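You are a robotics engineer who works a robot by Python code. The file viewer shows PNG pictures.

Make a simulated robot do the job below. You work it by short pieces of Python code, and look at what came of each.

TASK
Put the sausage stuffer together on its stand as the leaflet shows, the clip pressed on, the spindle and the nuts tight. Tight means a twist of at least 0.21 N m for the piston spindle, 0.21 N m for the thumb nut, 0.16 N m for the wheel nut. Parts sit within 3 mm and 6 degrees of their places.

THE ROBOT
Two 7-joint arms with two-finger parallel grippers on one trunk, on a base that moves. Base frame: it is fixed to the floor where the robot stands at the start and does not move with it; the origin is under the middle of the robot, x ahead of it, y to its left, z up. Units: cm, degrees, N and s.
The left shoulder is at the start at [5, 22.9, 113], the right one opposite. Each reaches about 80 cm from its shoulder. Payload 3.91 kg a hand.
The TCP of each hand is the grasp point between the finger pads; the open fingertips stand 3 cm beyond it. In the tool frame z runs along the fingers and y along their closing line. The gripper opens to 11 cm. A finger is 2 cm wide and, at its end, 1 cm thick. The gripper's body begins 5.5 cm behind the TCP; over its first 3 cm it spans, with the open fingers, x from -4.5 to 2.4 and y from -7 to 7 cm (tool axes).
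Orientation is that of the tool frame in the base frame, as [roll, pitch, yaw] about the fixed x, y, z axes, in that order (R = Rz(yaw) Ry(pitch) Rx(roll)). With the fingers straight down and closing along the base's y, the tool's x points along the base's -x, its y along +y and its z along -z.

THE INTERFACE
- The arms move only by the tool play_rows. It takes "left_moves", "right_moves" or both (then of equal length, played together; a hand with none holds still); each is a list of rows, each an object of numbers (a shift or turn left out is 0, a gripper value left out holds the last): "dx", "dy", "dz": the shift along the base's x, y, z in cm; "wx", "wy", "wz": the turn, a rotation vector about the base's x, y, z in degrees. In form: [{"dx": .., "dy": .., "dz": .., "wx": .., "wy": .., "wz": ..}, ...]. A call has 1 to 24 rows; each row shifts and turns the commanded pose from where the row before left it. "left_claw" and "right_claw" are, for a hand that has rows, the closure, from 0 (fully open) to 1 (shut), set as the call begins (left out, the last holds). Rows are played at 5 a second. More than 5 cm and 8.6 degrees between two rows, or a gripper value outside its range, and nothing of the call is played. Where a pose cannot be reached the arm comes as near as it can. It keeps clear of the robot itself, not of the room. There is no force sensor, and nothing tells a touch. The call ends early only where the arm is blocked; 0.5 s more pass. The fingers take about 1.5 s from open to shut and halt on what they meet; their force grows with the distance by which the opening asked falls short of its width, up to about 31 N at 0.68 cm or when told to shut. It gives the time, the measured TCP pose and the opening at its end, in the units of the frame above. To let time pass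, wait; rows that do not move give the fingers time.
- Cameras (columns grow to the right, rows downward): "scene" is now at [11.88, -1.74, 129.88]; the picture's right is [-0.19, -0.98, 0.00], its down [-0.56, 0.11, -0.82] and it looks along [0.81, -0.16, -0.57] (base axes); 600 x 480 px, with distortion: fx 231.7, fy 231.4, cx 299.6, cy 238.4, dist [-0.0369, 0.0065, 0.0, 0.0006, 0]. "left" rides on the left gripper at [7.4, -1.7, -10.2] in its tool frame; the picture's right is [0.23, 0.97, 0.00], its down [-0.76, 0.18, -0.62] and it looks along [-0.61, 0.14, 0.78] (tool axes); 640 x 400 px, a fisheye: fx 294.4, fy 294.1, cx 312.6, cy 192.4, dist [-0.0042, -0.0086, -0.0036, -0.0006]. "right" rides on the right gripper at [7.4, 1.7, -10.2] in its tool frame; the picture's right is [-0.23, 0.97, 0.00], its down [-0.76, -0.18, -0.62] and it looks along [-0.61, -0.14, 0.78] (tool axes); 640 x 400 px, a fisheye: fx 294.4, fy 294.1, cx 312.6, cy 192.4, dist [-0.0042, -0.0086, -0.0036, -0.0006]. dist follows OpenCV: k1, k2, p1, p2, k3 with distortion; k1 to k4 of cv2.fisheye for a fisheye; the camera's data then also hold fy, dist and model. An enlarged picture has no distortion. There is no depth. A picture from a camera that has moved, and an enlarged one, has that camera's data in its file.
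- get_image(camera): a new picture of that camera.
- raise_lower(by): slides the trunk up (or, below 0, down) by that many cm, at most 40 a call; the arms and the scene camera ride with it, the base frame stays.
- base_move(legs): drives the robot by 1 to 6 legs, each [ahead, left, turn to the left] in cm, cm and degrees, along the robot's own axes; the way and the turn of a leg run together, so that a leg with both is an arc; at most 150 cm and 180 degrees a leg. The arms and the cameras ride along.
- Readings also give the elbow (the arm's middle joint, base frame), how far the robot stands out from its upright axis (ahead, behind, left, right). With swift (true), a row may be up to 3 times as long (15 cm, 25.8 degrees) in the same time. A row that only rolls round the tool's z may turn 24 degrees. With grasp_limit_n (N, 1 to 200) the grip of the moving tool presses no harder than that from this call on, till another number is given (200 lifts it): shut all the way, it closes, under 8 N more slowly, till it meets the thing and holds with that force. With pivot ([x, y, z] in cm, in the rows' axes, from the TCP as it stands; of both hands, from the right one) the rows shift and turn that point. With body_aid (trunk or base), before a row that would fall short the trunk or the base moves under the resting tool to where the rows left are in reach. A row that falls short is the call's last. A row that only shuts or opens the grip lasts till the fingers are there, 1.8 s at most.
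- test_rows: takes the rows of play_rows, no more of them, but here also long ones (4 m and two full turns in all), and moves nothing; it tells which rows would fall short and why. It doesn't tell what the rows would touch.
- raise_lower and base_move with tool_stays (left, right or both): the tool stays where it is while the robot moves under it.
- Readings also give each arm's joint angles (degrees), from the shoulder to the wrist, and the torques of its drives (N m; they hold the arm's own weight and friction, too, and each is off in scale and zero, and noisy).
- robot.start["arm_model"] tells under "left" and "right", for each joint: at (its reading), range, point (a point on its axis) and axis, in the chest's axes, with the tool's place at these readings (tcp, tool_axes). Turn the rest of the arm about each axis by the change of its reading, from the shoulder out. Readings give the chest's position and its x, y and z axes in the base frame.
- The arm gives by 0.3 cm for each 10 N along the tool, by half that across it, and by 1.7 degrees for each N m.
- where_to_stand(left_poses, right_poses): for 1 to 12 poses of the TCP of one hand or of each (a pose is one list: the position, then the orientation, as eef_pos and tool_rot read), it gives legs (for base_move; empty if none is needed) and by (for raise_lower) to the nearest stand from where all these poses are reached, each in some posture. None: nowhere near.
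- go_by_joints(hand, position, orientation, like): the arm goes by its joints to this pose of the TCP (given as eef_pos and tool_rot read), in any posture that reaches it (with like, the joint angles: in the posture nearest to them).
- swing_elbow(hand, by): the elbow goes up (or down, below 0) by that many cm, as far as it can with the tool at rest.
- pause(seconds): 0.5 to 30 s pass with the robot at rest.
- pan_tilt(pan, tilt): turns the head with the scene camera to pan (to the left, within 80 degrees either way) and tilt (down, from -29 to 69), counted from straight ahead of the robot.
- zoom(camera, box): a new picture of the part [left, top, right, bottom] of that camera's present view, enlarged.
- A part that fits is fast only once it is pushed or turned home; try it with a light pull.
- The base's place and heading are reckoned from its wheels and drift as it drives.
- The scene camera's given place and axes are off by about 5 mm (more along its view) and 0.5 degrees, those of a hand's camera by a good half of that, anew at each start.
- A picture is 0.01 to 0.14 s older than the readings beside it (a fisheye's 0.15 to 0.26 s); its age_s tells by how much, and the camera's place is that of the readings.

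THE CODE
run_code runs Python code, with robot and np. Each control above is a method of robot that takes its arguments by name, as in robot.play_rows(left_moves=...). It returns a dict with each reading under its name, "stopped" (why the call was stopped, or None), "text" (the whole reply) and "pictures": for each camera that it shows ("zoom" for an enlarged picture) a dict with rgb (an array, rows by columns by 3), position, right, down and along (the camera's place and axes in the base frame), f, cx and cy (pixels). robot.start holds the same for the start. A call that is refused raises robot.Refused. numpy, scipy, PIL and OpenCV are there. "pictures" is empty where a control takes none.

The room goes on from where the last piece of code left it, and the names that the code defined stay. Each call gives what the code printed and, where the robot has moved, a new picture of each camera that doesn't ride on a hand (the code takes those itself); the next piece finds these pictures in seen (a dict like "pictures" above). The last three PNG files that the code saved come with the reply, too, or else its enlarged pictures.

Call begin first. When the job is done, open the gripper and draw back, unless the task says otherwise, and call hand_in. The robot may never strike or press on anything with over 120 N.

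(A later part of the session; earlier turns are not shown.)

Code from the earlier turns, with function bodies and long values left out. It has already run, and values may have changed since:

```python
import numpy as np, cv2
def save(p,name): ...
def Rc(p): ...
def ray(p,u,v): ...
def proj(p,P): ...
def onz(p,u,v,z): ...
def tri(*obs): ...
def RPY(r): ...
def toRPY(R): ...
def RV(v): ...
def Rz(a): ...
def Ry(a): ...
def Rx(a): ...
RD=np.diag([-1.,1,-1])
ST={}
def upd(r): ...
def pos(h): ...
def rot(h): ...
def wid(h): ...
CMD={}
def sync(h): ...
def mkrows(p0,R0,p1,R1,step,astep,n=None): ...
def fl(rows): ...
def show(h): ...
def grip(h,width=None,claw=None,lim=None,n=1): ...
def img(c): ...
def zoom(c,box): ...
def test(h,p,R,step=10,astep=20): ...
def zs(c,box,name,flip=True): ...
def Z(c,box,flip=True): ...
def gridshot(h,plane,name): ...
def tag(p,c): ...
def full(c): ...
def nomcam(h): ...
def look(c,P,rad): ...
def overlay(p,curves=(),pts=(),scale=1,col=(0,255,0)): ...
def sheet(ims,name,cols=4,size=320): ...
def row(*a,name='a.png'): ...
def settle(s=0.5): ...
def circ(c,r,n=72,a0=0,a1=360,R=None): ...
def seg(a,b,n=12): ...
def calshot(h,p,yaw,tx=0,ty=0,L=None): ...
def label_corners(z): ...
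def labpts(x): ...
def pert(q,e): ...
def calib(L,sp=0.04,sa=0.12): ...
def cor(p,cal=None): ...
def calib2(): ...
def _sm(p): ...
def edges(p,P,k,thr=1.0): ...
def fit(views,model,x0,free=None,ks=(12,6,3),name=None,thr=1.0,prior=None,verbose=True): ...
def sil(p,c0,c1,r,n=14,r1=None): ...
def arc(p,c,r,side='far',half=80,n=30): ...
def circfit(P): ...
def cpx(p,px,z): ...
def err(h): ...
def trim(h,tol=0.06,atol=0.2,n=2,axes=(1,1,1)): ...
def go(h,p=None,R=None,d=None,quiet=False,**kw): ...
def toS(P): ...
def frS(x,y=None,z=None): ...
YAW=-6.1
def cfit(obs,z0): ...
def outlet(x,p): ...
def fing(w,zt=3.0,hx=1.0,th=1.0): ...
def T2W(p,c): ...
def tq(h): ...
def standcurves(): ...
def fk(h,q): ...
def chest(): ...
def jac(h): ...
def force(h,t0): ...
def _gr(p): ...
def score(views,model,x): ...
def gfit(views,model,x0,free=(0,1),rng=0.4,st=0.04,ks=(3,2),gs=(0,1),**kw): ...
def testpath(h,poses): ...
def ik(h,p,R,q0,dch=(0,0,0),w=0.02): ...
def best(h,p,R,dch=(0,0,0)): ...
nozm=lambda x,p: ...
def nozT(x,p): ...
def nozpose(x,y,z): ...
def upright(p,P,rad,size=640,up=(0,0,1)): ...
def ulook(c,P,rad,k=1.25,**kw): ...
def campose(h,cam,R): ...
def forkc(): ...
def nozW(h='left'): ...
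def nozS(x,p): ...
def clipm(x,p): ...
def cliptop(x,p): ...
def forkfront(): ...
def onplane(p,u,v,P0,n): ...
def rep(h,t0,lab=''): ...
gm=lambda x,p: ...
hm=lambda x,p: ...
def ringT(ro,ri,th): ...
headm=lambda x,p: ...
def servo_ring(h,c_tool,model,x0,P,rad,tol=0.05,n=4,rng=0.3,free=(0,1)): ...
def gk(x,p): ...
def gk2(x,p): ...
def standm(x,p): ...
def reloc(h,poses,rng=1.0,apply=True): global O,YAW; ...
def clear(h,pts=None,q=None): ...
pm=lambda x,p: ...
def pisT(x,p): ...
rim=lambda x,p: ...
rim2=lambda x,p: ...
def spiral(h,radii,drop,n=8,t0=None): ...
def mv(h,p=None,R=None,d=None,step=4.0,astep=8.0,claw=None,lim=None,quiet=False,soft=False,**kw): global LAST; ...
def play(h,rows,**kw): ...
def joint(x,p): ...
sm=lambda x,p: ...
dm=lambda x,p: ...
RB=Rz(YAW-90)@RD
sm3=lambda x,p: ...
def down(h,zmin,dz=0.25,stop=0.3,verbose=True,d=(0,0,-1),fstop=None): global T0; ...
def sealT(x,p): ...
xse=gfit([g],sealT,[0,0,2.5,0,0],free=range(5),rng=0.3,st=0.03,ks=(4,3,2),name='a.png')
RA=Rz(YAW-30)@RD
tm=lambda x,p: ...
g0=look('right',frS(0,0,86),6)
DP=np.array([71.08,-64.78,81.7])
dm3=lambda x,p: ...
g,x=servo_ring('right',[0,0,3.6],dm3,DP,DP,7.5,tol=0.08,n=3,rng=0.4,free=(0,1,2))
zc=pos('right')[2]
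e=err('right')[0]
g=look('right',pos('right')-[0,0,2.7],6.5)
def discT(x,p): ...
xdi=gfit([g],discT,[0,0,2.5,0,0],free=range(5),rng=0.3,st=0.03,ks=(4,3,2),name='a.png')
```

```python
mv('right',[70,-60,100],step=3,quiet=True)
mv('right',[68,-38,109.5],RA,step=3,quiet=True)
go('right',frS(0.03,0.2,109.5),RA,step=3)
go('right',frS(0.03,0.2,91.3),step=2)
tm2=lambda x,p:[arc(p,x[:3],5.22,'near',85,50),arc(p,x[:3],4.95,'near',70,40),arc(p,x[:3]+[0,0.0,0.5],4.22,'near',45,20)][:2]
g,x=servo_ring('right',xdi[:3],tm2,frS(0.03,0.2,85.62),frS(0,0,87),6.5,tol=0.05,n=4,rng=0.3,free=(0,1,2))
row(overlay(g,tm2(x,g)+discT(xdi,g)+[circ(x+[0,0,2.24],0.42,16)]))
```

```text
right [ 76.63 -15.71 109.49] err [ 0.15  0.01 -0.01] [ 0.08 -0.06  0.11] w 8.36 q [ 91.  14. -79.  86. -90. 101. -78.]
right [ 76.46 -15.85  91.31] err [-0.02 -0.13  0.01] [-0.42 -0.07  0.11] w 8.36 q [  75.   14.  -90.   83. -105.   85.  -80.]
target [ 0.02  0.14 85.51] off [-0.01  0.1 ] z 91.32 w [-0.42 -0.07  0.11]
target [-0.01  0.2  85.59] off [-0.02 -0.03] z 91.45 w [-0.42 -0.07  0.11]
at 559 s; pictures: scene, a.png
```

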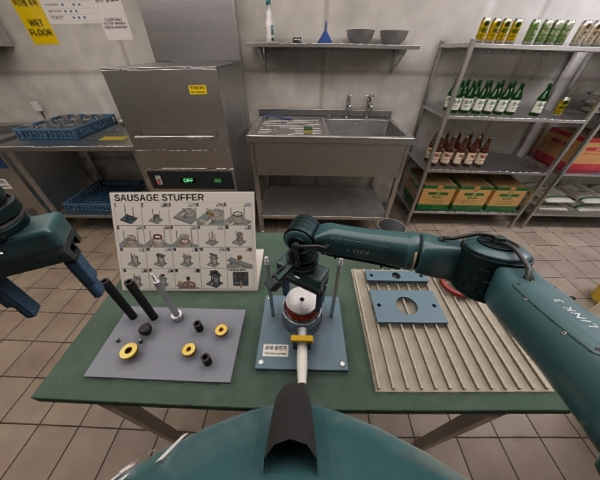

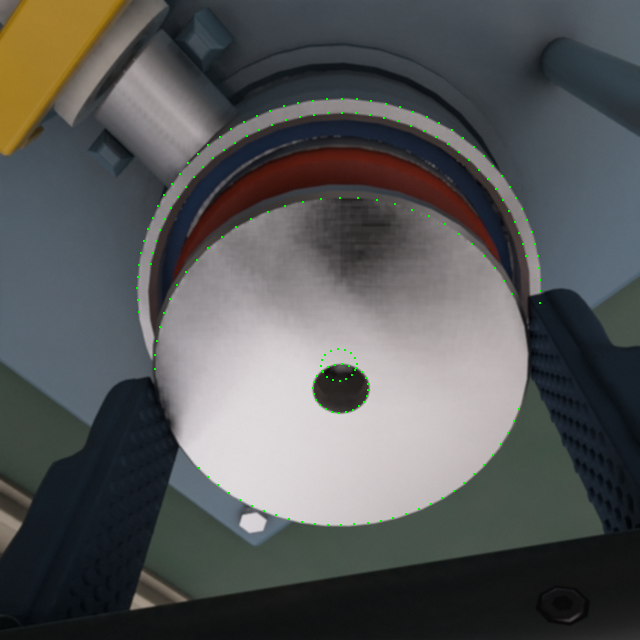

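```python
down('right',88.6,dz=0.2,stop=0.25,fstop=4); settle()
g=look('right',frS(0,0,86.5),6.5)
x=gfit([g],tm,x,free=(0,1,2),rng=0.15,st=0.03,ks=(4,3,2)); print('disc top rel rim',T2W(g,xdi[:3])-x)
row(g)
```

```text
z 91.24 e [ 0.16 -0.02  0.14] w [-0.42 -0.07  0.11] F [-0. -0. -0.]
z 91.05 e [ 0.04 -0.13  0.15] w [-0.42 -0.07  0.11] F [ 0.5 -0.1  1. ]
z 90.84 e [-0.01 -0.09  0.14] w [-0.42 -0.07  0.11] F [-0.  -0.5  1.1]
z 90.57 e [-0.06  0.01  0.07] w [-0.42 -0.07  0.11] F [-0.1  0.2  1.1]
z 90.26 e [ 0.02 -0.01 -0.04] w [-0.42 -0.07  0.11] F [-0.5  0.2  0.5]
z 90.22 e [-0.22 -0.08  0.12] w [-0.42 -0.07  0.11] F [-0.   0.4  0.8]
z 89.95 e [-0.01 -0.05  0.05] w [-0.42 -0.07  0.11] F [0.7 0.1 0.6]
z 89.67 e [-0.1  -0.03 -0.03] w [-0.42 -0.07  0.11] F [ 1.5 -0.   0.9]
z 89.57 e [0.   0.02 0.07] w [-0.42 -0.07  0.11] F [-0.8  0.1  0.2]
z 89.45 e [-0.03 -0.12  0.15] w [-0.42 -0.07  0.11] F [-0.5 -0.4  1.1]
z 89.25 e [-0.02 -0.    0.15] w [-0.34 -0.12  0.11] F [0.6 1.2 2.4]
z 89.24 e [-0.03 -0.    0.34] w [-0.18 -0.24  0.11] F [ 1.3 -0.1  6.7]
fit [ 76.458 -15.696  85.578] inliers 68/110 med 0.21
disc top rel rim [0.   0.02 1.15]
at 566 s; pictures: scene, a.png
```

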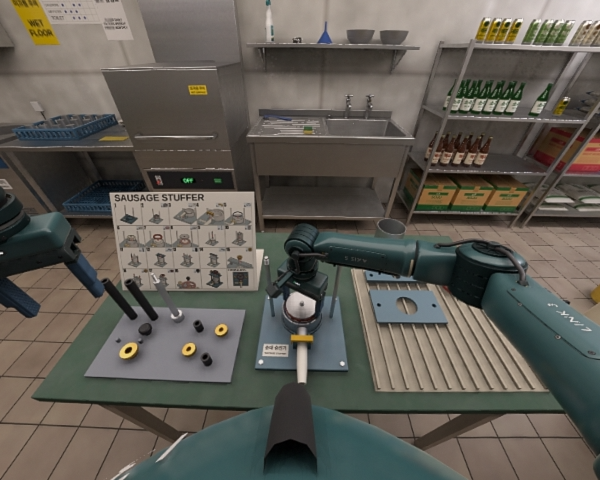

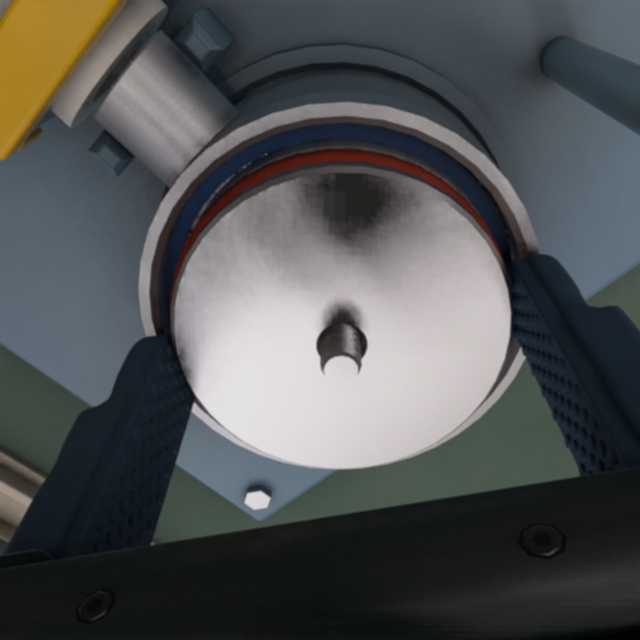

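```python
mv('right',d=[0,0,0.3],quiet=True); grip('right',9.6)
mv('right',d=[0,0,4],step=1,quiet=True); settle(); g0=look('right',frS(0,0,86.5),6)
mv('right',frS(0,0,109.5),step=3,quiet=True)
mv('right',[66,-42,109],Rz(-20)@RD,step=4)
SPN=frS(-1.64,33.98,96.93)
grip('left',6)
PV=[]
for yaw in (10,130):
    mv('left',[SPN[0]-1,SPN[1]-1,107],Rz(yaw)@RD,step=3); settle(); PV.append((look('left',SPN+[0,0,1],3),look('left',[SPN[0],SPN[1],82.5],3)))
row(PV[0][0],PV[1][0],name='a.png'); row(PV[0][1],PV[1][1],name='b.png'); row(g0,name='c.png')
```

```text
right width 9.56
right pos [ 66.15 -41.94 109.29] rpy [180.    0.5 160. ] w 9.56 err [0.15 0.06 0.29] q [  85.   66.  -72.  118.  -86.  103. -112.]
left width 6.03
left pos [ 77.45  17.04 106.69] rpy [ 179.7   -0.2 -170. ] w 6.03 err [ 0.04 -0.01 -0.31] q [  74.   60.  -62.  104.  -95.  106. -124.]
left pos [ 77.68  16.96 107.01] rpy [179.9   0.  -49.9] w 6.03 err [ 0.27 -0.09  0.01] q [ 73.  60. -61. 103. -95. 106.  -4.]
at 580 s; pictures: scene, a.png, b.png, c.png
```

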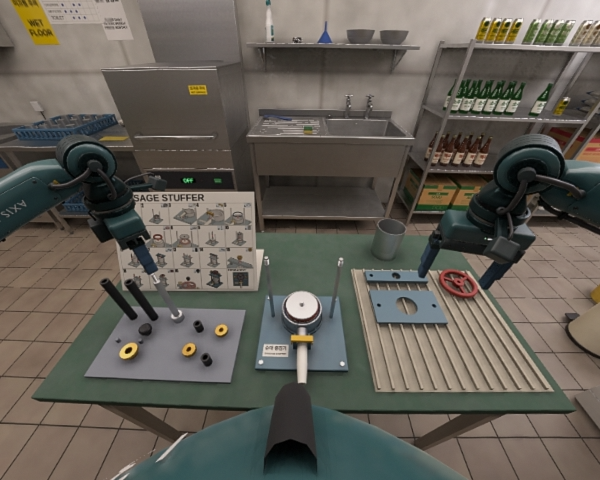

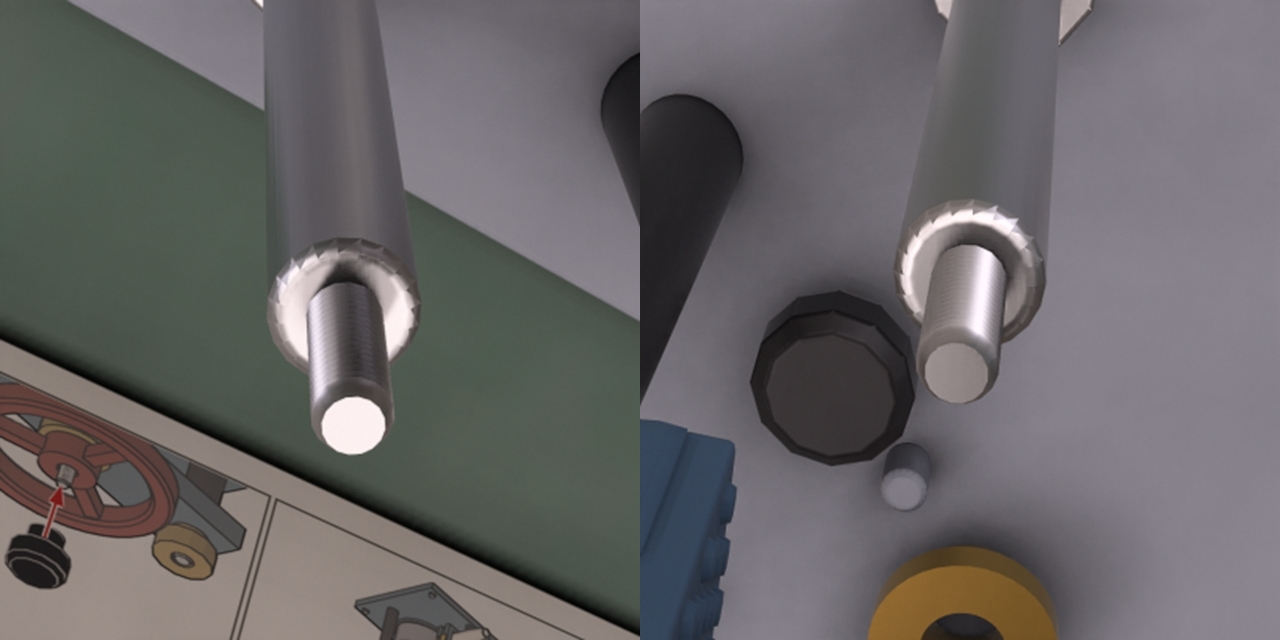

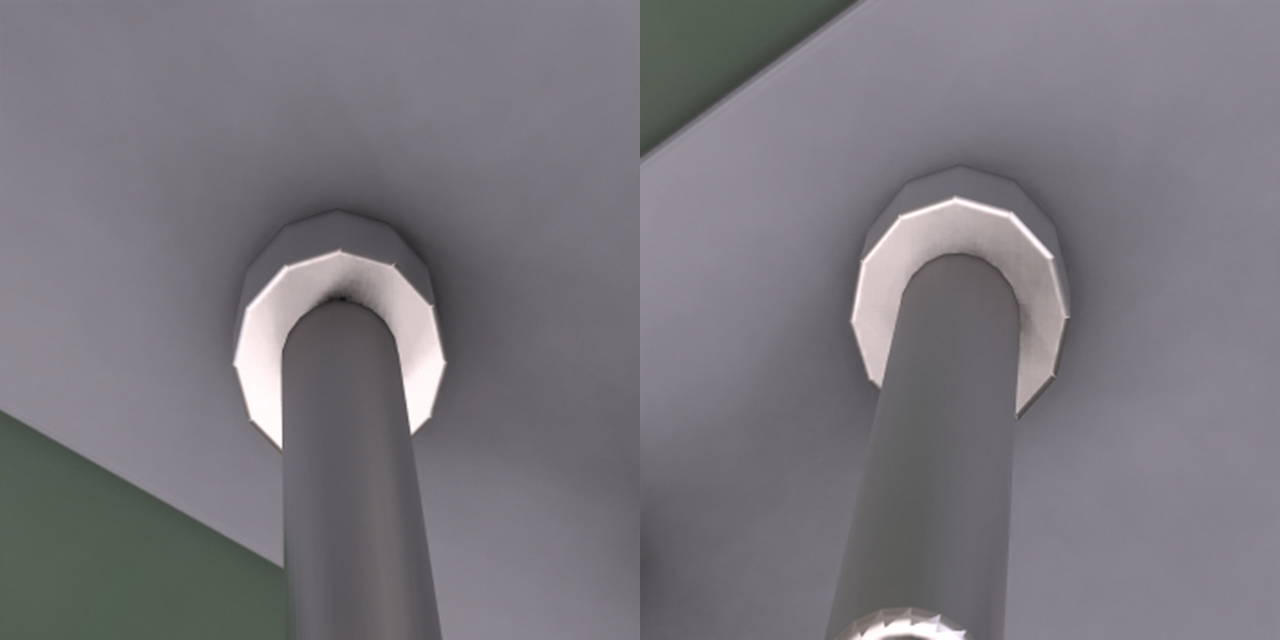

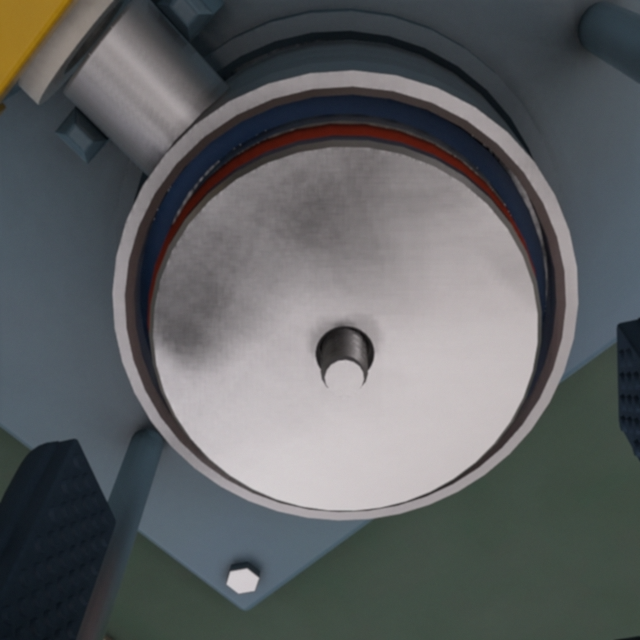

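```python
a,b=PV[0][0],PV[1][0]
xt=cfit([(a,[(321,425),(385,425),(353,396),(353,455)]),(b,[(924,372),(988,372),(956,342),(956,403)])],99.5); print('tip',xt)
xs=cfit([(a,[(268,312),(420,312),(344,238),(290,362)]),(b,[(895,275),(1046,278),(970,200),(1025,328)])],96.9); print('shoulder',xs)
a,b=PV[0][1],PV[1][1]
xc=cfit([(a,[(234,365),(446,363),(340,250),(246,308),(432,306),(251,422),(430,418)]),(b,[(851,321),(1070,317),(956,197),(861,262),(1054,260),(870,378),(1056,377)])],82.9); print('collar top',xc)
for p,(u,v) in ((a,(338,208)),(b,(960-640,165))):
    d=ray(p,u,v); o=p['position']; f=lambda z:np.linalg.norm(onz(p,u,v,z)[:2]-xc[:2])-xc[3]
    zs=np.linspace(80,82,201); print('bottom',zs[np.argmin([abs(f(z)) for z in zs])])
x=fit([PV[0][0],PV[1][0]],lambda x,p:sil(p,[x[0],x[1],93],[x[0],x[1],96.3],x[2]),[xs[0],xs[1],0.8],ks=(5,3))
```

```text
tip [78.67 18.23 99.05  0.31]
shoulder [78.64 18.23 96.53  0.8 ]
collar top [78.65 18.21 82.72  1.44]
bottom 80.8
bottom 80.0
fit [78.586 18.23   0.817] inliers 29/56 med 0.11
at 580 s; pictures: none, as the robot has not moved
```

```python
SPN=np.array([78.65,18.22,80.9])
RL=Rz(90+YAW)@RD
grip('left',4)
go('left',[SPN[0],SPN[1],103.5],RL,step=2)
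def spm(x,p):
    c=np.array(x[:3]); u=np.array([0,0,1.])
    return sil(p,c+u*3.5,c+u*15,0.805,24)+[arc(p,c+u*1.9,1.42,'near',100,30),arc(p,c+u*15.6,0.8,'far',70,16)]
g,x=servo_ring('left',[0,0,22.6],spm,SPN,SPN+[0,0,11],6.5,tol=0.1,n=2,rng=0.4,free=(0,1))
mv('left',d=[0,0,-8.2],step=1.5)
g,x=servo_ring('left',[0,0,14.4],spm,SPN,SPN+[0,0,11],6.5,tol=0.05,n=4,rng=0.3,free=(0,1))
row(overlay(g,spm(x,g)))
```

```text
left width 4.04
left [ 78.48  18.3  103.57] err [-0.17  0.08  0.07] [ 0.03  0.3  -0.29] w 4.04 q [ 70.  60. -63. 101. -98. 101. -54.]
target [-1.55 34.18 80.9 ] off [ 0.11 -0.05] z 103.56 w [ 0.03  0.3  -0.19]
target [-1.47 34.11 80.9 ] off [ 0.01 -0.04] z 103.59 w [ 0.03  0.3  -0.29]
left pos [78.56 18.1  95.43] rpy [179.7   0.  -96.3] w 4.04 err [-0.18 -0.08  0.13] q [  62.   60.  -67.   99. -104.   91.  -55.]
target [-1.5  34.05 80.9 ] off [ 0.05 -0.02] z 95.45 w [ 0.03  0.3  -0.29]
target [-1.54 34.09 80.9 ] off [-0.05 -0.01] z 95.53 w [ 0.03  0.3  -0.19]
at 588 s; pictures: scene, a.png
```

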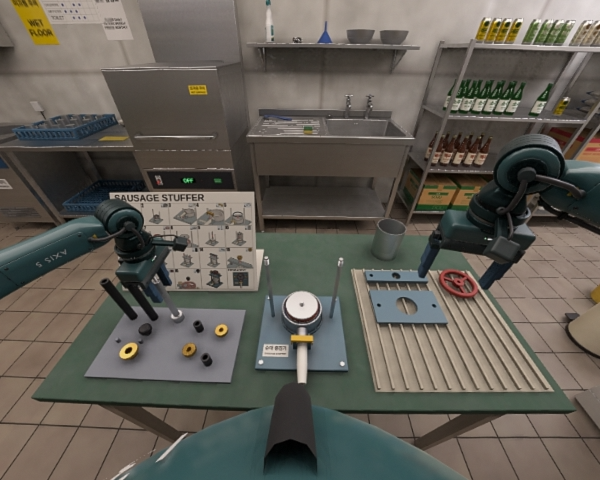

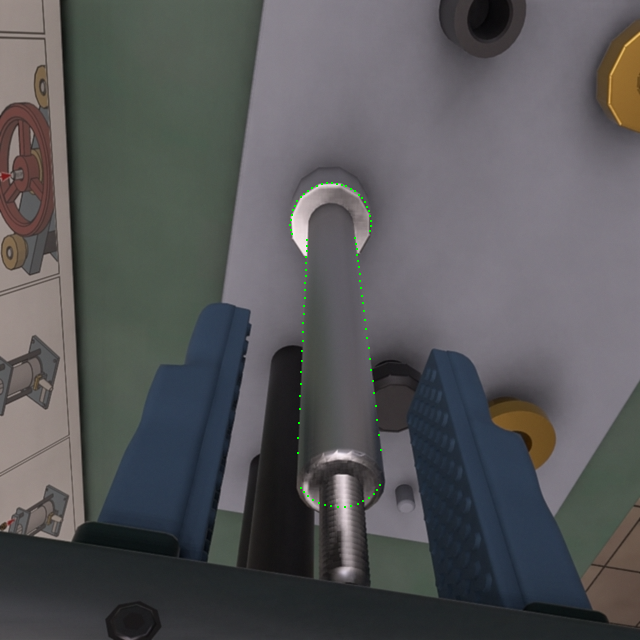

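```python
grip('left',claw=1,lim=200); show('left'); tf=tq('left')
mv('left',d=[0,0,1.5],step=0.4); rep('left',tf); mv('left',d=[0,0,3],step=1); settle()
g=look('left',pos('left')-[0,0,6],6); g2=look('left',pos('left')-[0,0,13],2.5)
def spT(x,p):
    c=np.array([x[0],x[1],x[2]]); t=np.array([x[3],x[4],x[2]-15.6]); u=(t-c)/np.linalg.norm(t-c); W=lambda q:T2W(p,q)
    o=sil(p,W(c+u*3.5),W(c+u*10.5),0.805,24)+[W(circ(c+u*1.9,1.42,30,-100,100)),W(circ(c,1.42,14,-50,50))]
    if p is g: o+=[W(circ(t,0.8,16,130,230))]
    return o
xsp=fit([g,g2],spT,[0,0,14.6,0,0],free=(0,1,3,4),ks=(8,4,2),name='a.png')
```

```text
left width 1.57
left pos [78.61 18.13 95.53] rpy [-179.9    0.   -96.3] w 1.57 err [-0.17 -0.04  0.23] q [  62.   60.  -67.   99. -104.   91.  -55.]
left pos [78.74 18.14 96.84] rpy [-179.9    0.   -96.3] w 1.56 err [-0.04 -0.03  0.04] q [  63.   60.  -66.  100. -103.   92.  -55.]
 z 96.84 e [-0.04 -0.03  0.04] w [-0.01 -0.1  -0.19] F [ 1.6 -0.8 -3.3] wid 1.56
left pos [78.68 18.07 99.94] rpy [-179.8    0.   -96.3] w 1.56 err [-0.1  -0.1   0.14] q [ 69.  61. -67. 101. -99.  96. -54.]
fit [ 0.018  0.035 14.6   -0.095  0.079] inliers 85/200 med 0.44
at 591 s; pictures: scene, a.png
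```

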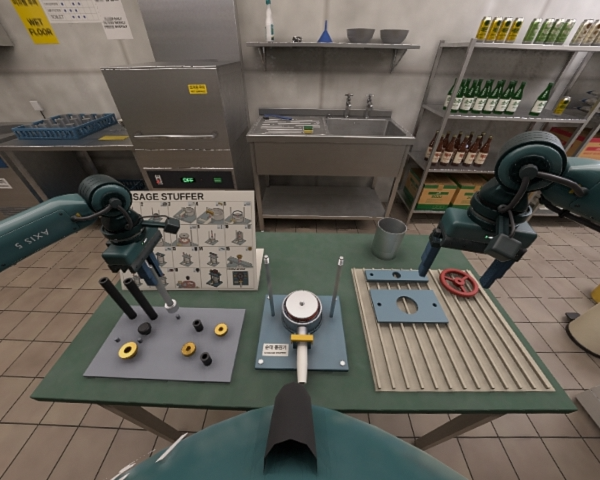

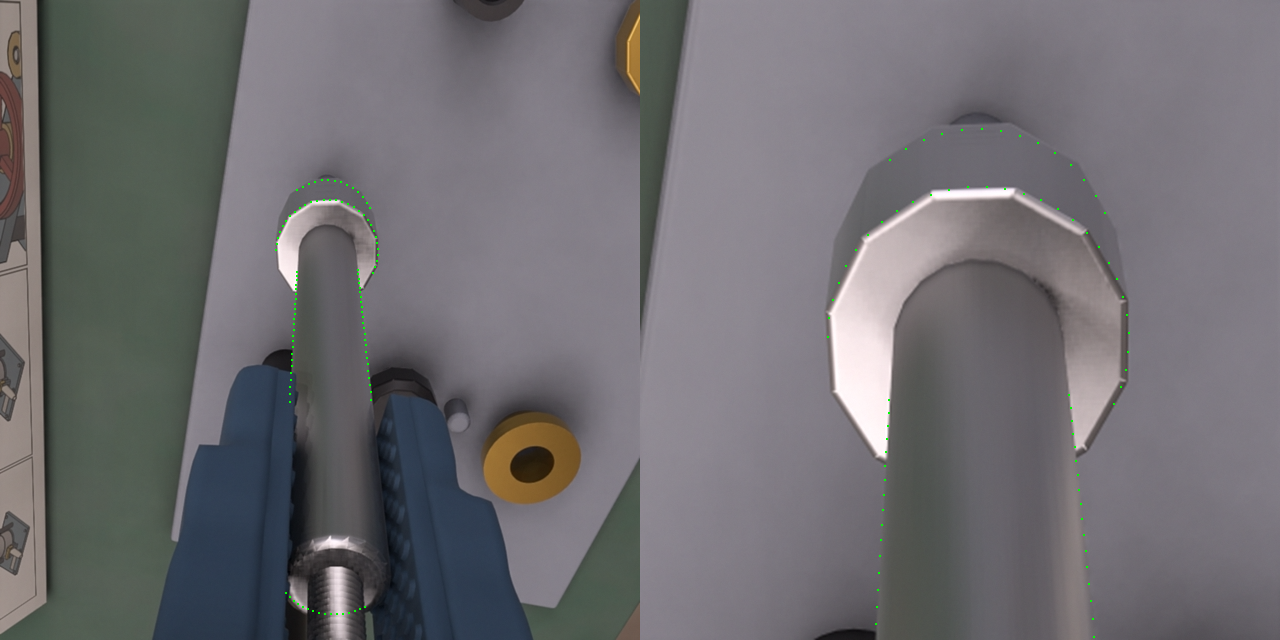

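```python
mv('left',d=[0,0,7],step=2,quiet=True)
mv('left',frS(-8,22,107),Rz(150)@RD,step=3,quiet=True)
mv('left',frS(-9,4,107),Rz(200)@RD,step=3,quiet=True)
mv('left',frS(-4,0,107),Rz(235)@RD,step=3)
go('left',frS(0,0.15,103.3),step=1.5)
grip('right',3)
mv('right',[62,-40,100],Rz(YAW)@RD,step=3,quiet=True)
Ro=Rz(YAW+35)@Ry(-35)@RD
pc=campose('right',frS(-15,-20,94),Ro); print(toS(pc))
t=testpath('right',[(pc,Ro)])
settle()
g=look('left',frS(0,0,87),6)
tm3=lambda x,p:[arc(p,x[:3],5.22,'near',110,50),arc(p,x[:3],4.95,'near',70,40),arc(p,x[:3]+[0,0,1.0],4.12,'near',140,60)]
x=gfit([g],tm3,frS(0,0.15,85.65),free=(0,1,2),rng=0.4,st=0.04,ks=(4,3,2)); print(toS(x),toS(T2W(g,xsp[:3])))
row(overlay(g,tm3(x,g)))
```

```text
left pos [ 72.25 -15.45 107.09] rpy [-179.8    0.    55. ] w 1.56 err [-0.2   0.04  0.09] q [ 90.  12. -83.  93. -89.  97. 141.]
left [ 76.35 -15.79 103.35] err [-0.09 -0.03  0.05] [-0.44  0.06  0.3 ] w 1.56 q [ 87.  11. -85.  84. -93.  94. 133.]
right width 2.95
[ -4.27 -14.56  89.89]
2 every row is in reach
fit [ 76.516 -15.759  85.672] inliers 90/150 med 0.32
[ 0.07  0.16 85.67] [-0.01  0.02 88.74]
at 604 s; pictures: scene, a.png
```

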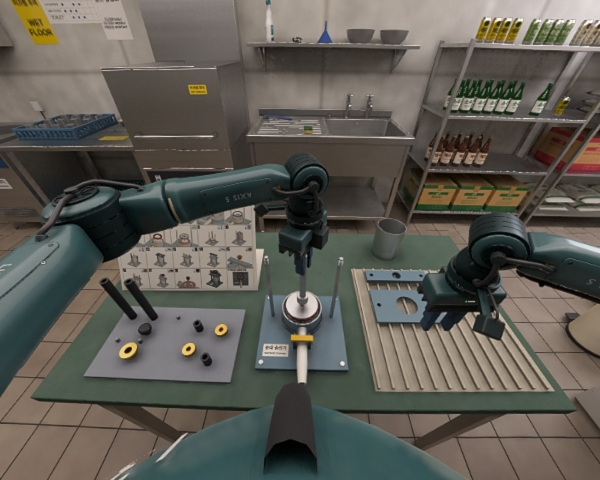

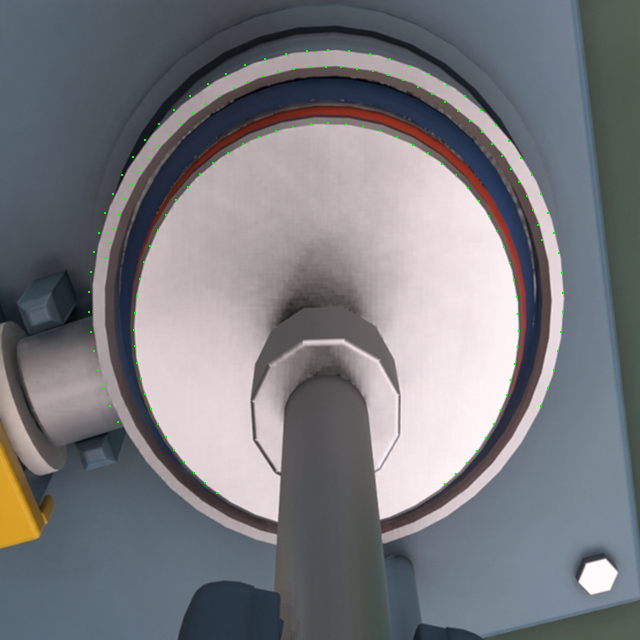

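```python
Ro=Rz(YAW+35)@Ry(-50)@RD
pc=campose('right',frS(-17,-22,94),Ro); print(toS(pc))
t=testpath('right',[(pc,Ro)])
if not t.get('right hand would fall short'): mv('right',pc,Ro,step=2)
mv('left',d=[0.08,0.1,-0.3],quiet=True); settle()
b=ulook('right',frS(0,0.15,88),3,k=1.6)
g=look('left',frS(0,0,87),6)
dm4=lambda x,p:[arc(p,x[:3],4.12,'near',150,70)]
x=gfit([g],dm4,frS(0,0.15,86.7),free=(0,1,2),rng=0.3,st=0.04,ks=(4,3,2)); print(toS(x),toS(T2W(g,xsp[:3])))
row(b,overlay(g,dm4(x,g)))
```

```text
[ -5.73 -16.18  93.11]
2 every row is in reach
right pos [ 69.15 -31.24  93.12] rpy [-179.6   50.3 -150.6] w 2.95 err [0.14 0.15 0.01] q [  51.   69.  -86.  130. -164.   37. -124.]
fit [ 76.495 -15.804  86.714] inliers 58/70 med 0.12
[ 0.06  0.11 86.71] [ 0.01  0.14 88.51]
at 607 s; pictures: scene, a.png
```

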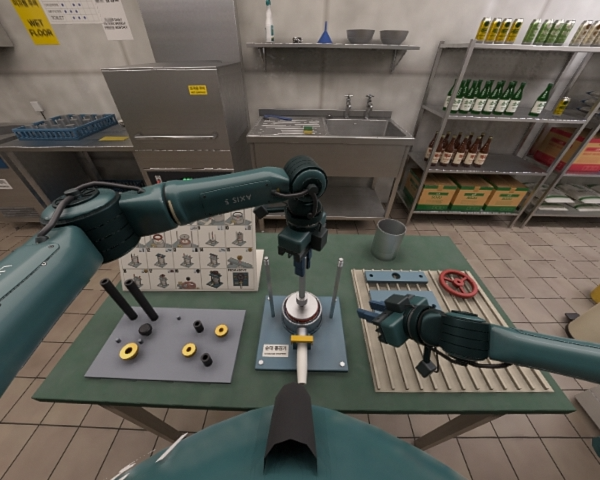

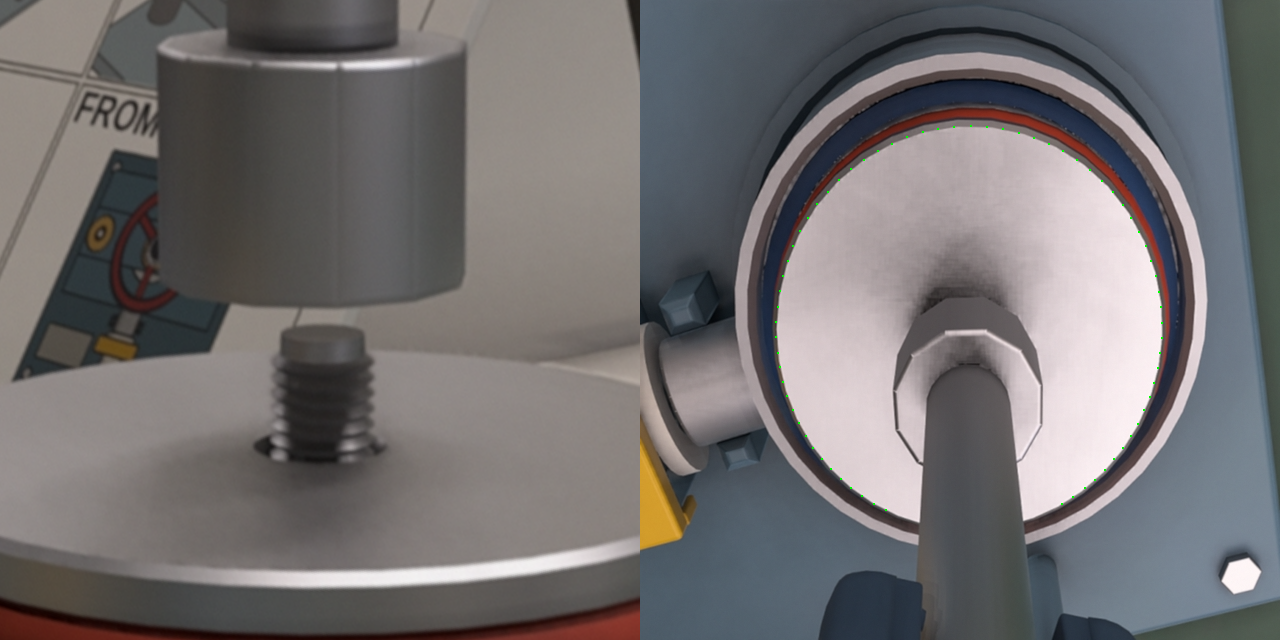

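```python
mv('left',d=Rz(YAW)@[0.06,-0.045,0],quiet=True); settle()
b0=ulook('right',frS(0,0.15,88),3,k=1.6)
down('left',101.6,dz=0.15,stop=0.25,fstop=3); settle()
b=ulook('right',frS(0,0.15,88),3,k=1.6); row(b0,b)
```

```text
z 103.03 e [-0.07  0.03  0.18] w [-0.28 -0.05  0.1 ] F [-0. -0. -0.]
z 102.85 e [-0.05  0.    0.15] w [-0.28 -0.05  0.1 ] F [-0.1  0.1 -0. ]
z 102.63 e [-0.23  0.04  0.08] w [-0.22  0.03  0.1 ] F [ 1.6 -2.   0.4]
z 102.54 e [ 0.03 -0.04  0.14] w [-0.22  0.03  0.1 ] F [ 0.3 -0.8 -0.1]
z 102.32 e [0.02 0.02 0.07] w [-0.22  0.03  0.1 ] F [ 0.1  0.3 -0. ]
z 102.19 e [-0.09  0.05  0.09] w [-0.22  0.03  0.1 ] F [0.4 0.2 0.6]
z 102.12 e [-0.08 -0.06  0.17] w [-0.14 -0.02  0.1 ] F [-0.6  0.   0.6]
z 102.12 e [-0.08 -0.06  0.32] w [-0.14 -0.02  0.1 ] F [-0.4  0.3  2.6]
z 102.11 e [-0.11 -0.07  0.46] w [-0.06 -0.08  0.  ] F [ 0.8 -3.1  6.4]
at 614 s; pictures: scene, a.png
```

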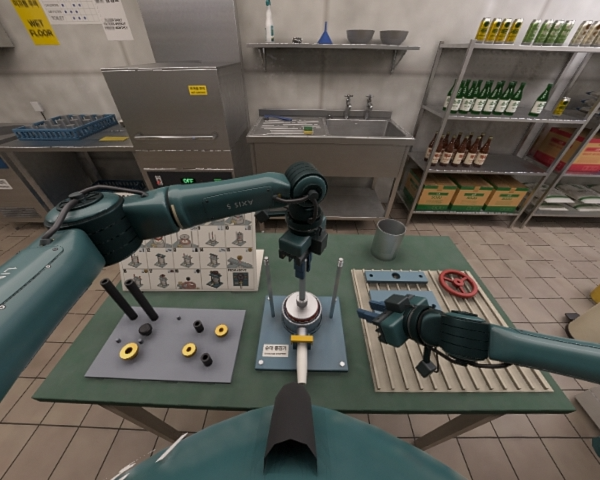

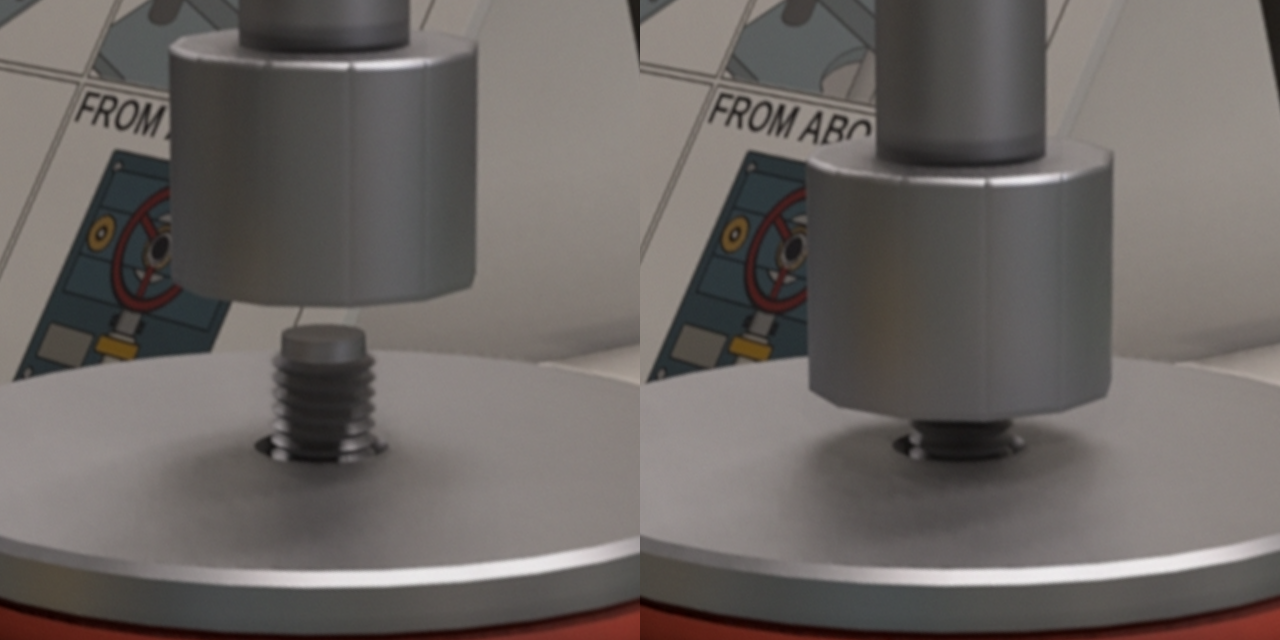

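```python
def turn(h,deg,chunk=40,tmax=None,t0=None,ez=None,astep=8.0,verbose=True):
    n=int(np.ceil(abs(deg)/chunk-1e-9)); log=[]
    for i in range(n):
        dz=0 if ez is None else float(np.clip(err(h)[0][2]-ez,-0.1,0.1))*0.6
        mv(h,d=[0,0,dz],R=Rz(deg/n)@CMD[h][1],astep=astep,quiet=True)
        e,w=err(h); F=force(h,t0) if t0 is not None else np.zeros(6); t7=tq(h)[6]; log.append((pos(h)[2],t7,w[2]))
        if verbose: print('%4d j7 %4d z %.2f'%(deg/n*(i+1),ST[h+'_joint angles'][6],pos(h)[2]),'e',e,'w',w,'F',F[:3].round(0),'t7 %.2f'%t7)
        if tmax is not None and abs(t7)>tmax: print('torque reached'); break
    return np.array(log)
TL=T0.copy()
L=turn('left',-280,chunk=35,tmax=0.3,t0=TL,ez=0.4); settle()
b1=ulook('right',frS(0,0.15,88),3,k=1.6); row(b,b1)
```

```text
-35 j7   98 z 102.10 e [-0.13 -0.05  0.41] w [-0.06 -0.13  0.4 ] F [ 0. -3.  6.] t7 -0.10
 -70 j7   62 z 101.97 e [-0.08  0.09  0.28] w [0.03 0.1  0.1 ] F [-1. -2.  5.] t7 -0.06
-105 j7   27 z 101.95 e [-0.08  0.09  0.32] w [-0.   0.   0.1] F [ 0. -2.  5.] t7 -0.08
-140 j7   -7 z 101.93 e [-0.06  0.1   0.35] w [-0.1  -0.01  0.2 ] F [ 0. -1.  7.] t7 -0.10
-175 j7  -42 z 102.10 e [-0.09  0.14  0.55] w [0. 0. 0.] F [ 1. -1.  8.] t7 -0.08
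-210 j7  -77 z 102.08 e [-0.08  0.11  0.47] w [-0.  -0.  -0.1] F [ 1. -2.  5.] t7 -0.07
-245 j7 -112 z 102.00 e [0.05 0.02 0.35] w [-0.  0. -0.] F [-1. -1.  5.] t7 -0.09
-280 j7 -147 z 101.98 e [ 0.03 -0.01  0.36] w [ 0.  -0.  -0.1] F [-0. -1.  5.] t7 -0.06
at 625 s; pictures: scene, a.png
```

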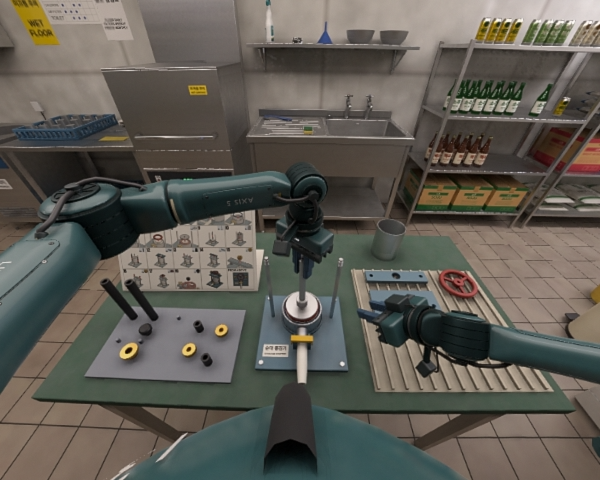

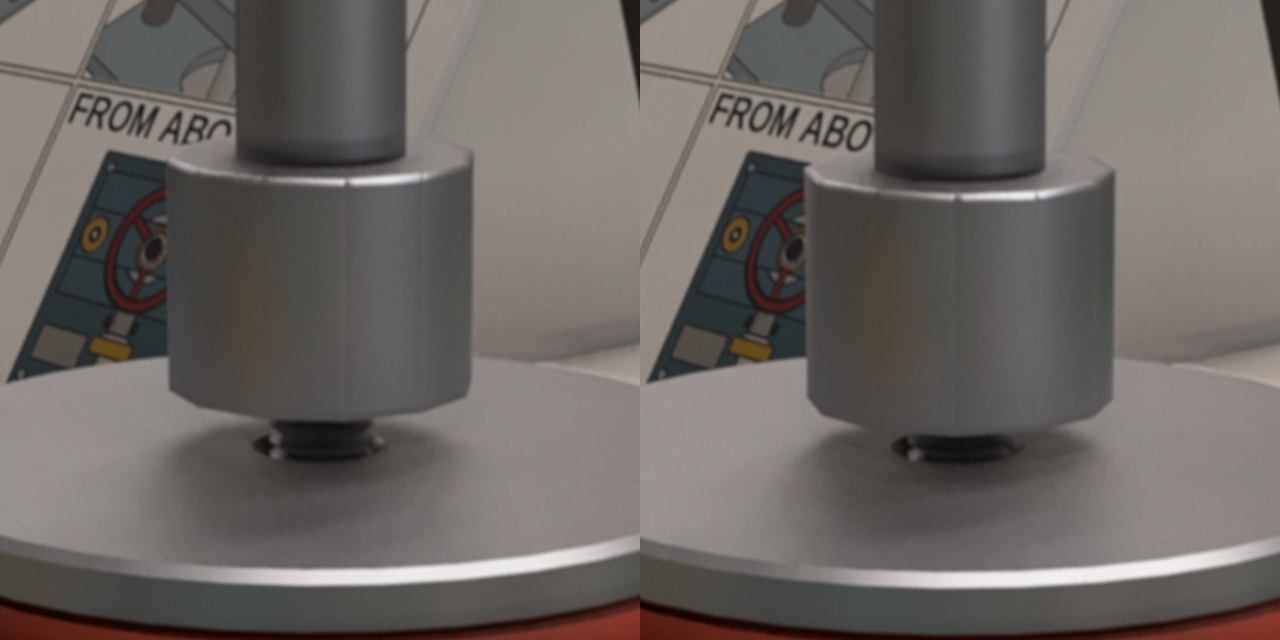

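```python
def roll(h,deg,step=22):
    n=int(np.ceil(abs(deg)/step)); r=play(h,[dict(wz=deg/n)]*n)
    CMD[h]=(CMD[h][0],Rz(deg)@CMD[h][1])
    if r['stopped'] or 'out of reach' in r['text']:
        print(r['text']); sync(h); raise Exception('roll fell short')
def rewind(h,wopen,j7to,ez0=0.1,base=False):
    e=err(h)[0]; mv(h,d=[0,0,e[2]-ez0],quiet=True)
    play(h,[dict(dx=0)],**{h+'_claw':1-wopen/11})
    for i in range(3):
        if wid(h)>wopen-0.3: break
        play(h,[dict(dx=0)]*2)
    s=1 if h=='left' else -1
    roll(h,s*(j7to-ST[h+'_joint angles'][6]))
    if base:
        T=[]
        for i in range(3): roll(h,-3); T.append(tq(h)[6])
        print('free t7',T)
rewind('left',3.4,165,base=True); show('left'); settle()
b2=ulook('right',frS(0,0.15,88),3,k=1.6); g=look('left',pos('left')-[0,0,6],6)
x=gfit([g],spm,np.r_[frS(0.05,0.12,87.3)],free=(0,1),rng=0.3,st=0.03); print(x[:3]-g['Ph'])
row(b2,overlay(g,spm(x,g)))
```

```text
free t7 [np.float64(-0.06), np.float64(-0.03), np.float64(-0.07)]
left pos [ 76.44 -15.69 101.91] rpy [179.7   0.2  78.6] w 3.34 err [-0.14  0.02  0.03] q [ 85.  11. -86.  84. -95.  93. 156.]
fit [ 76.518 -15.852  87.3  ] inliers 56/94 med 0.20
[  0.05  -0.16 -14.64]
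at 631 s; pictures: scene, a.png
```

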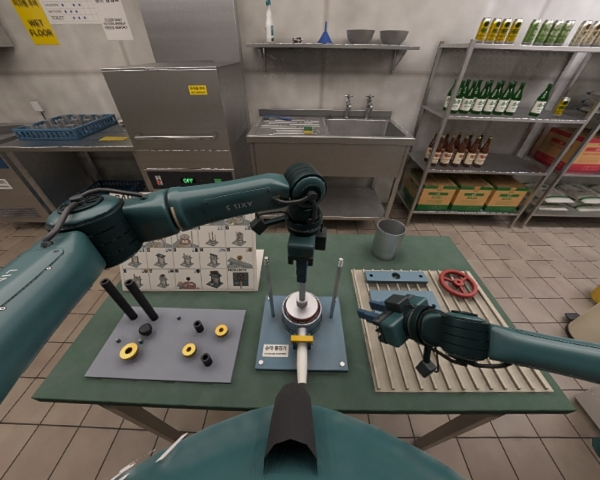

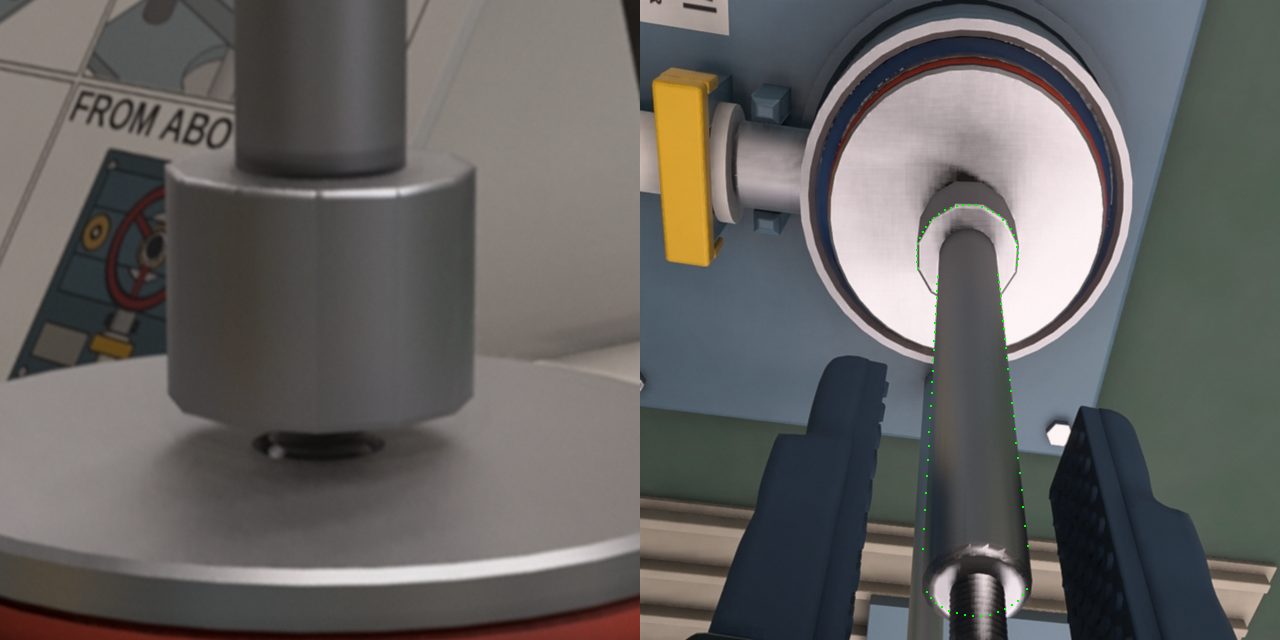

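```python
mv('left',d=[0,-0.08,0],quiet=True)
B=[]
for k in range(2):
    grip('left',claw=1,lim=200)
    mv('left',d=[0,0,-0.25],quiet=True)
    L=turn('left',-315,chunk=35,tmax=0.22,t0=TL,ez=0.4); settle()
    B.append(ulook('right',frS(0,0.15,88),3,k=1.6))
    if abs(L[-1,1])>0.22: break
    rewind('left',3.4,160)
row(*B)
```

```text
left width 1.6
 -35 j7  121 z 101.95 e [-0.19  0.02  0.36] w [-0.21  0.22  0.4 ] F [ 2. -0.  7.] t7 -0.10
 -70 j7   86 z 101.94 e [-0.2   0.03  0.37] w [0.07 0.21 0.3 ] F [1. 0. 8.] t7 -0.07
-105 j7   51 z 101.92 e [-0.19  0.04  0.37] w [0.13 0.27 0.4 ] F [1. 1. 8.] t7 -0.09
-140 j7   16 z 101.97 e [-0.09  0.15  0.44] w [0.18 0.1  0.4 ] F [1. 0. 8.] t7 -0.07
-175 j7  -18 z 101.95 e [-0.07  0.14  0.4 ] w [ 0.29 -0.13  0.2 ] F [1. 1. 8.] t7 -0.07
-210 j7  -53 z 101.94 e [-0.06  0.12  0.39] w [ 0.29 -0.12  0.5 ] F [1. 2. 7.] t7 -0.08
-245 j7  -88 z 101.92 e [-0.05  0.12  0.38] w [ 0.07 -0.29  0.2 ] F [ 1. -0.  7.] t7 -0.06
-280 j7 -123 z 101.80 e [-0.09  0.03  0.27] w [-0.04 -0.09  0.3 ] F [ 0. -0.  6.] t7 -0.09
-315 j7 -158 z 101.78 e [-0.1   0.02  0.31] w [-0.17 -0.11  0.3 ] F [-0.  1.  8.] t7 -0.09
left width 1.55
 -35 j7  124 z 101.82 e [ 0.02 -0.01  0.39] w [-0.29  0.13  0.5 ] F [2. 0. 8.] t7 -0.08
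 -70 j7   89 z 101.80 e [0.01 0.   0.38] w [-0.16  0.27  0.2 ] F [1. 1. 9.] t7 -0.09
-105 j7   54 z 101.79 e [0.02 0.01 0.38] w [0.02 0.32 0.3 ] F [ 1. -1.  6.] t7 -0.10
-140 j7   20 z 101.78 e [0.02 0.02 0.38] w [0.34 0.21 0.4 ] F [ 1. -0.  6.] t7 -0.08
-175 j7  -15 z 101.74 e [-0.15  0.    0.35] w [ 0.3  -0.01  0.3 ] F [1. 0. 7.] t7 -0.07
-210 j7  -49 z 101.73 e [-0.13 -0.01  0.37] w [ 0.24 -0.18  0.5 ] F [1. 0. 8.] t7 -0.10
-245 j7  -84 z 101.71 e [-0.12 -0.01  0.37] w [ 0.09 -0.29  0.4 ] F [ 1. -1.  7.] t7 -0.08
-280 j7 -119 z 101.70 e [-0.12 -0.03  0.38] w [-0.09 -0.29  0.2 ] F [ 1. -1.  7.] t7 -0.09
-315 j7 -154 z 101.74 e [ 0.01 -0.04  0.43] w [-0.18 -0.26  0.3 ] F [-0. -2.  7.] t7 -0.09
at 668 s; pictures: scene, a.png
```

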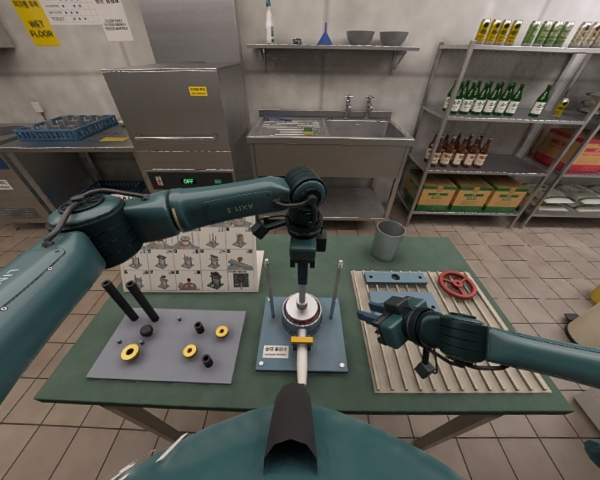

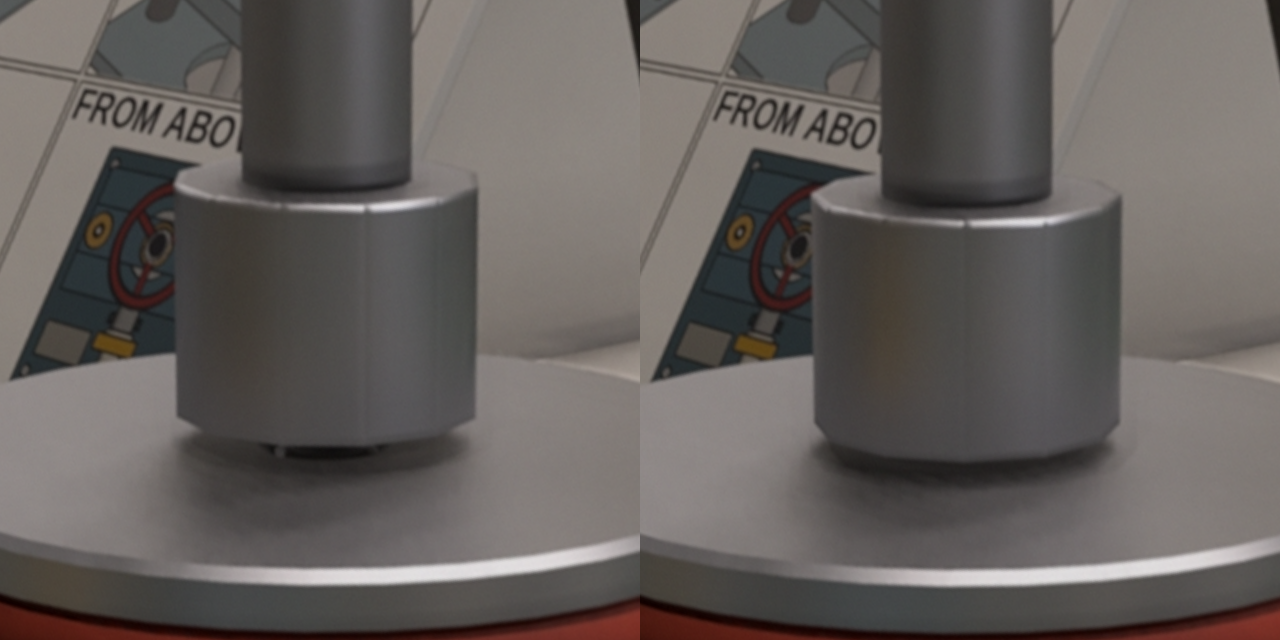

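```python
B=[]
for k in range(2):
    grip('left',claw=1,lim=200)
    mv('left',d=[0,0,-0.25],quiet=True)
    L=turn('left',-315,chunk=15,tmax=0.17,t0=TL,ez=0.45,verbose=False); print(L[:,1],L[-1]); settle()
    B.append(ulook('right',frS(0,0.15,88),3,k=1.6))
    if abs(L[-1,1])>0.17: break
    rewind('left',3.4,160)
show('left'); row(*B)
```

```text
left width 1.55
[-0.08 -0.1  -0.09 -0.08 -0.09 -0.07 -0.09 -0.1  -0.09 -0.1  -0.09 -0.11 -0.07 -0.1  -0.09 -0.07 -0.09 -0.07 -0.1  -0.07 -0.07] [101.64  -0.07  -0.  ]
left width 1.55
torque reached
[-0.08 -0.08 -0.08 -0.11 -0.07 -0.06 -0.07 -0.08 -0.07 -0.09 -0.08 -0.07 -0.09 -0.11 -0.2 ] [101.61  -0.2    0.5 ]
left pos [ 76.47 -15.86 101.6 ] rpy [ 179.9    0.1 -142.2] w 1.55 err [-0.11 -0.07  0.44] q [ 88.  10. -91.  83. -92.  89. -64.]
at 703 s; pictures: scene, a.png
```

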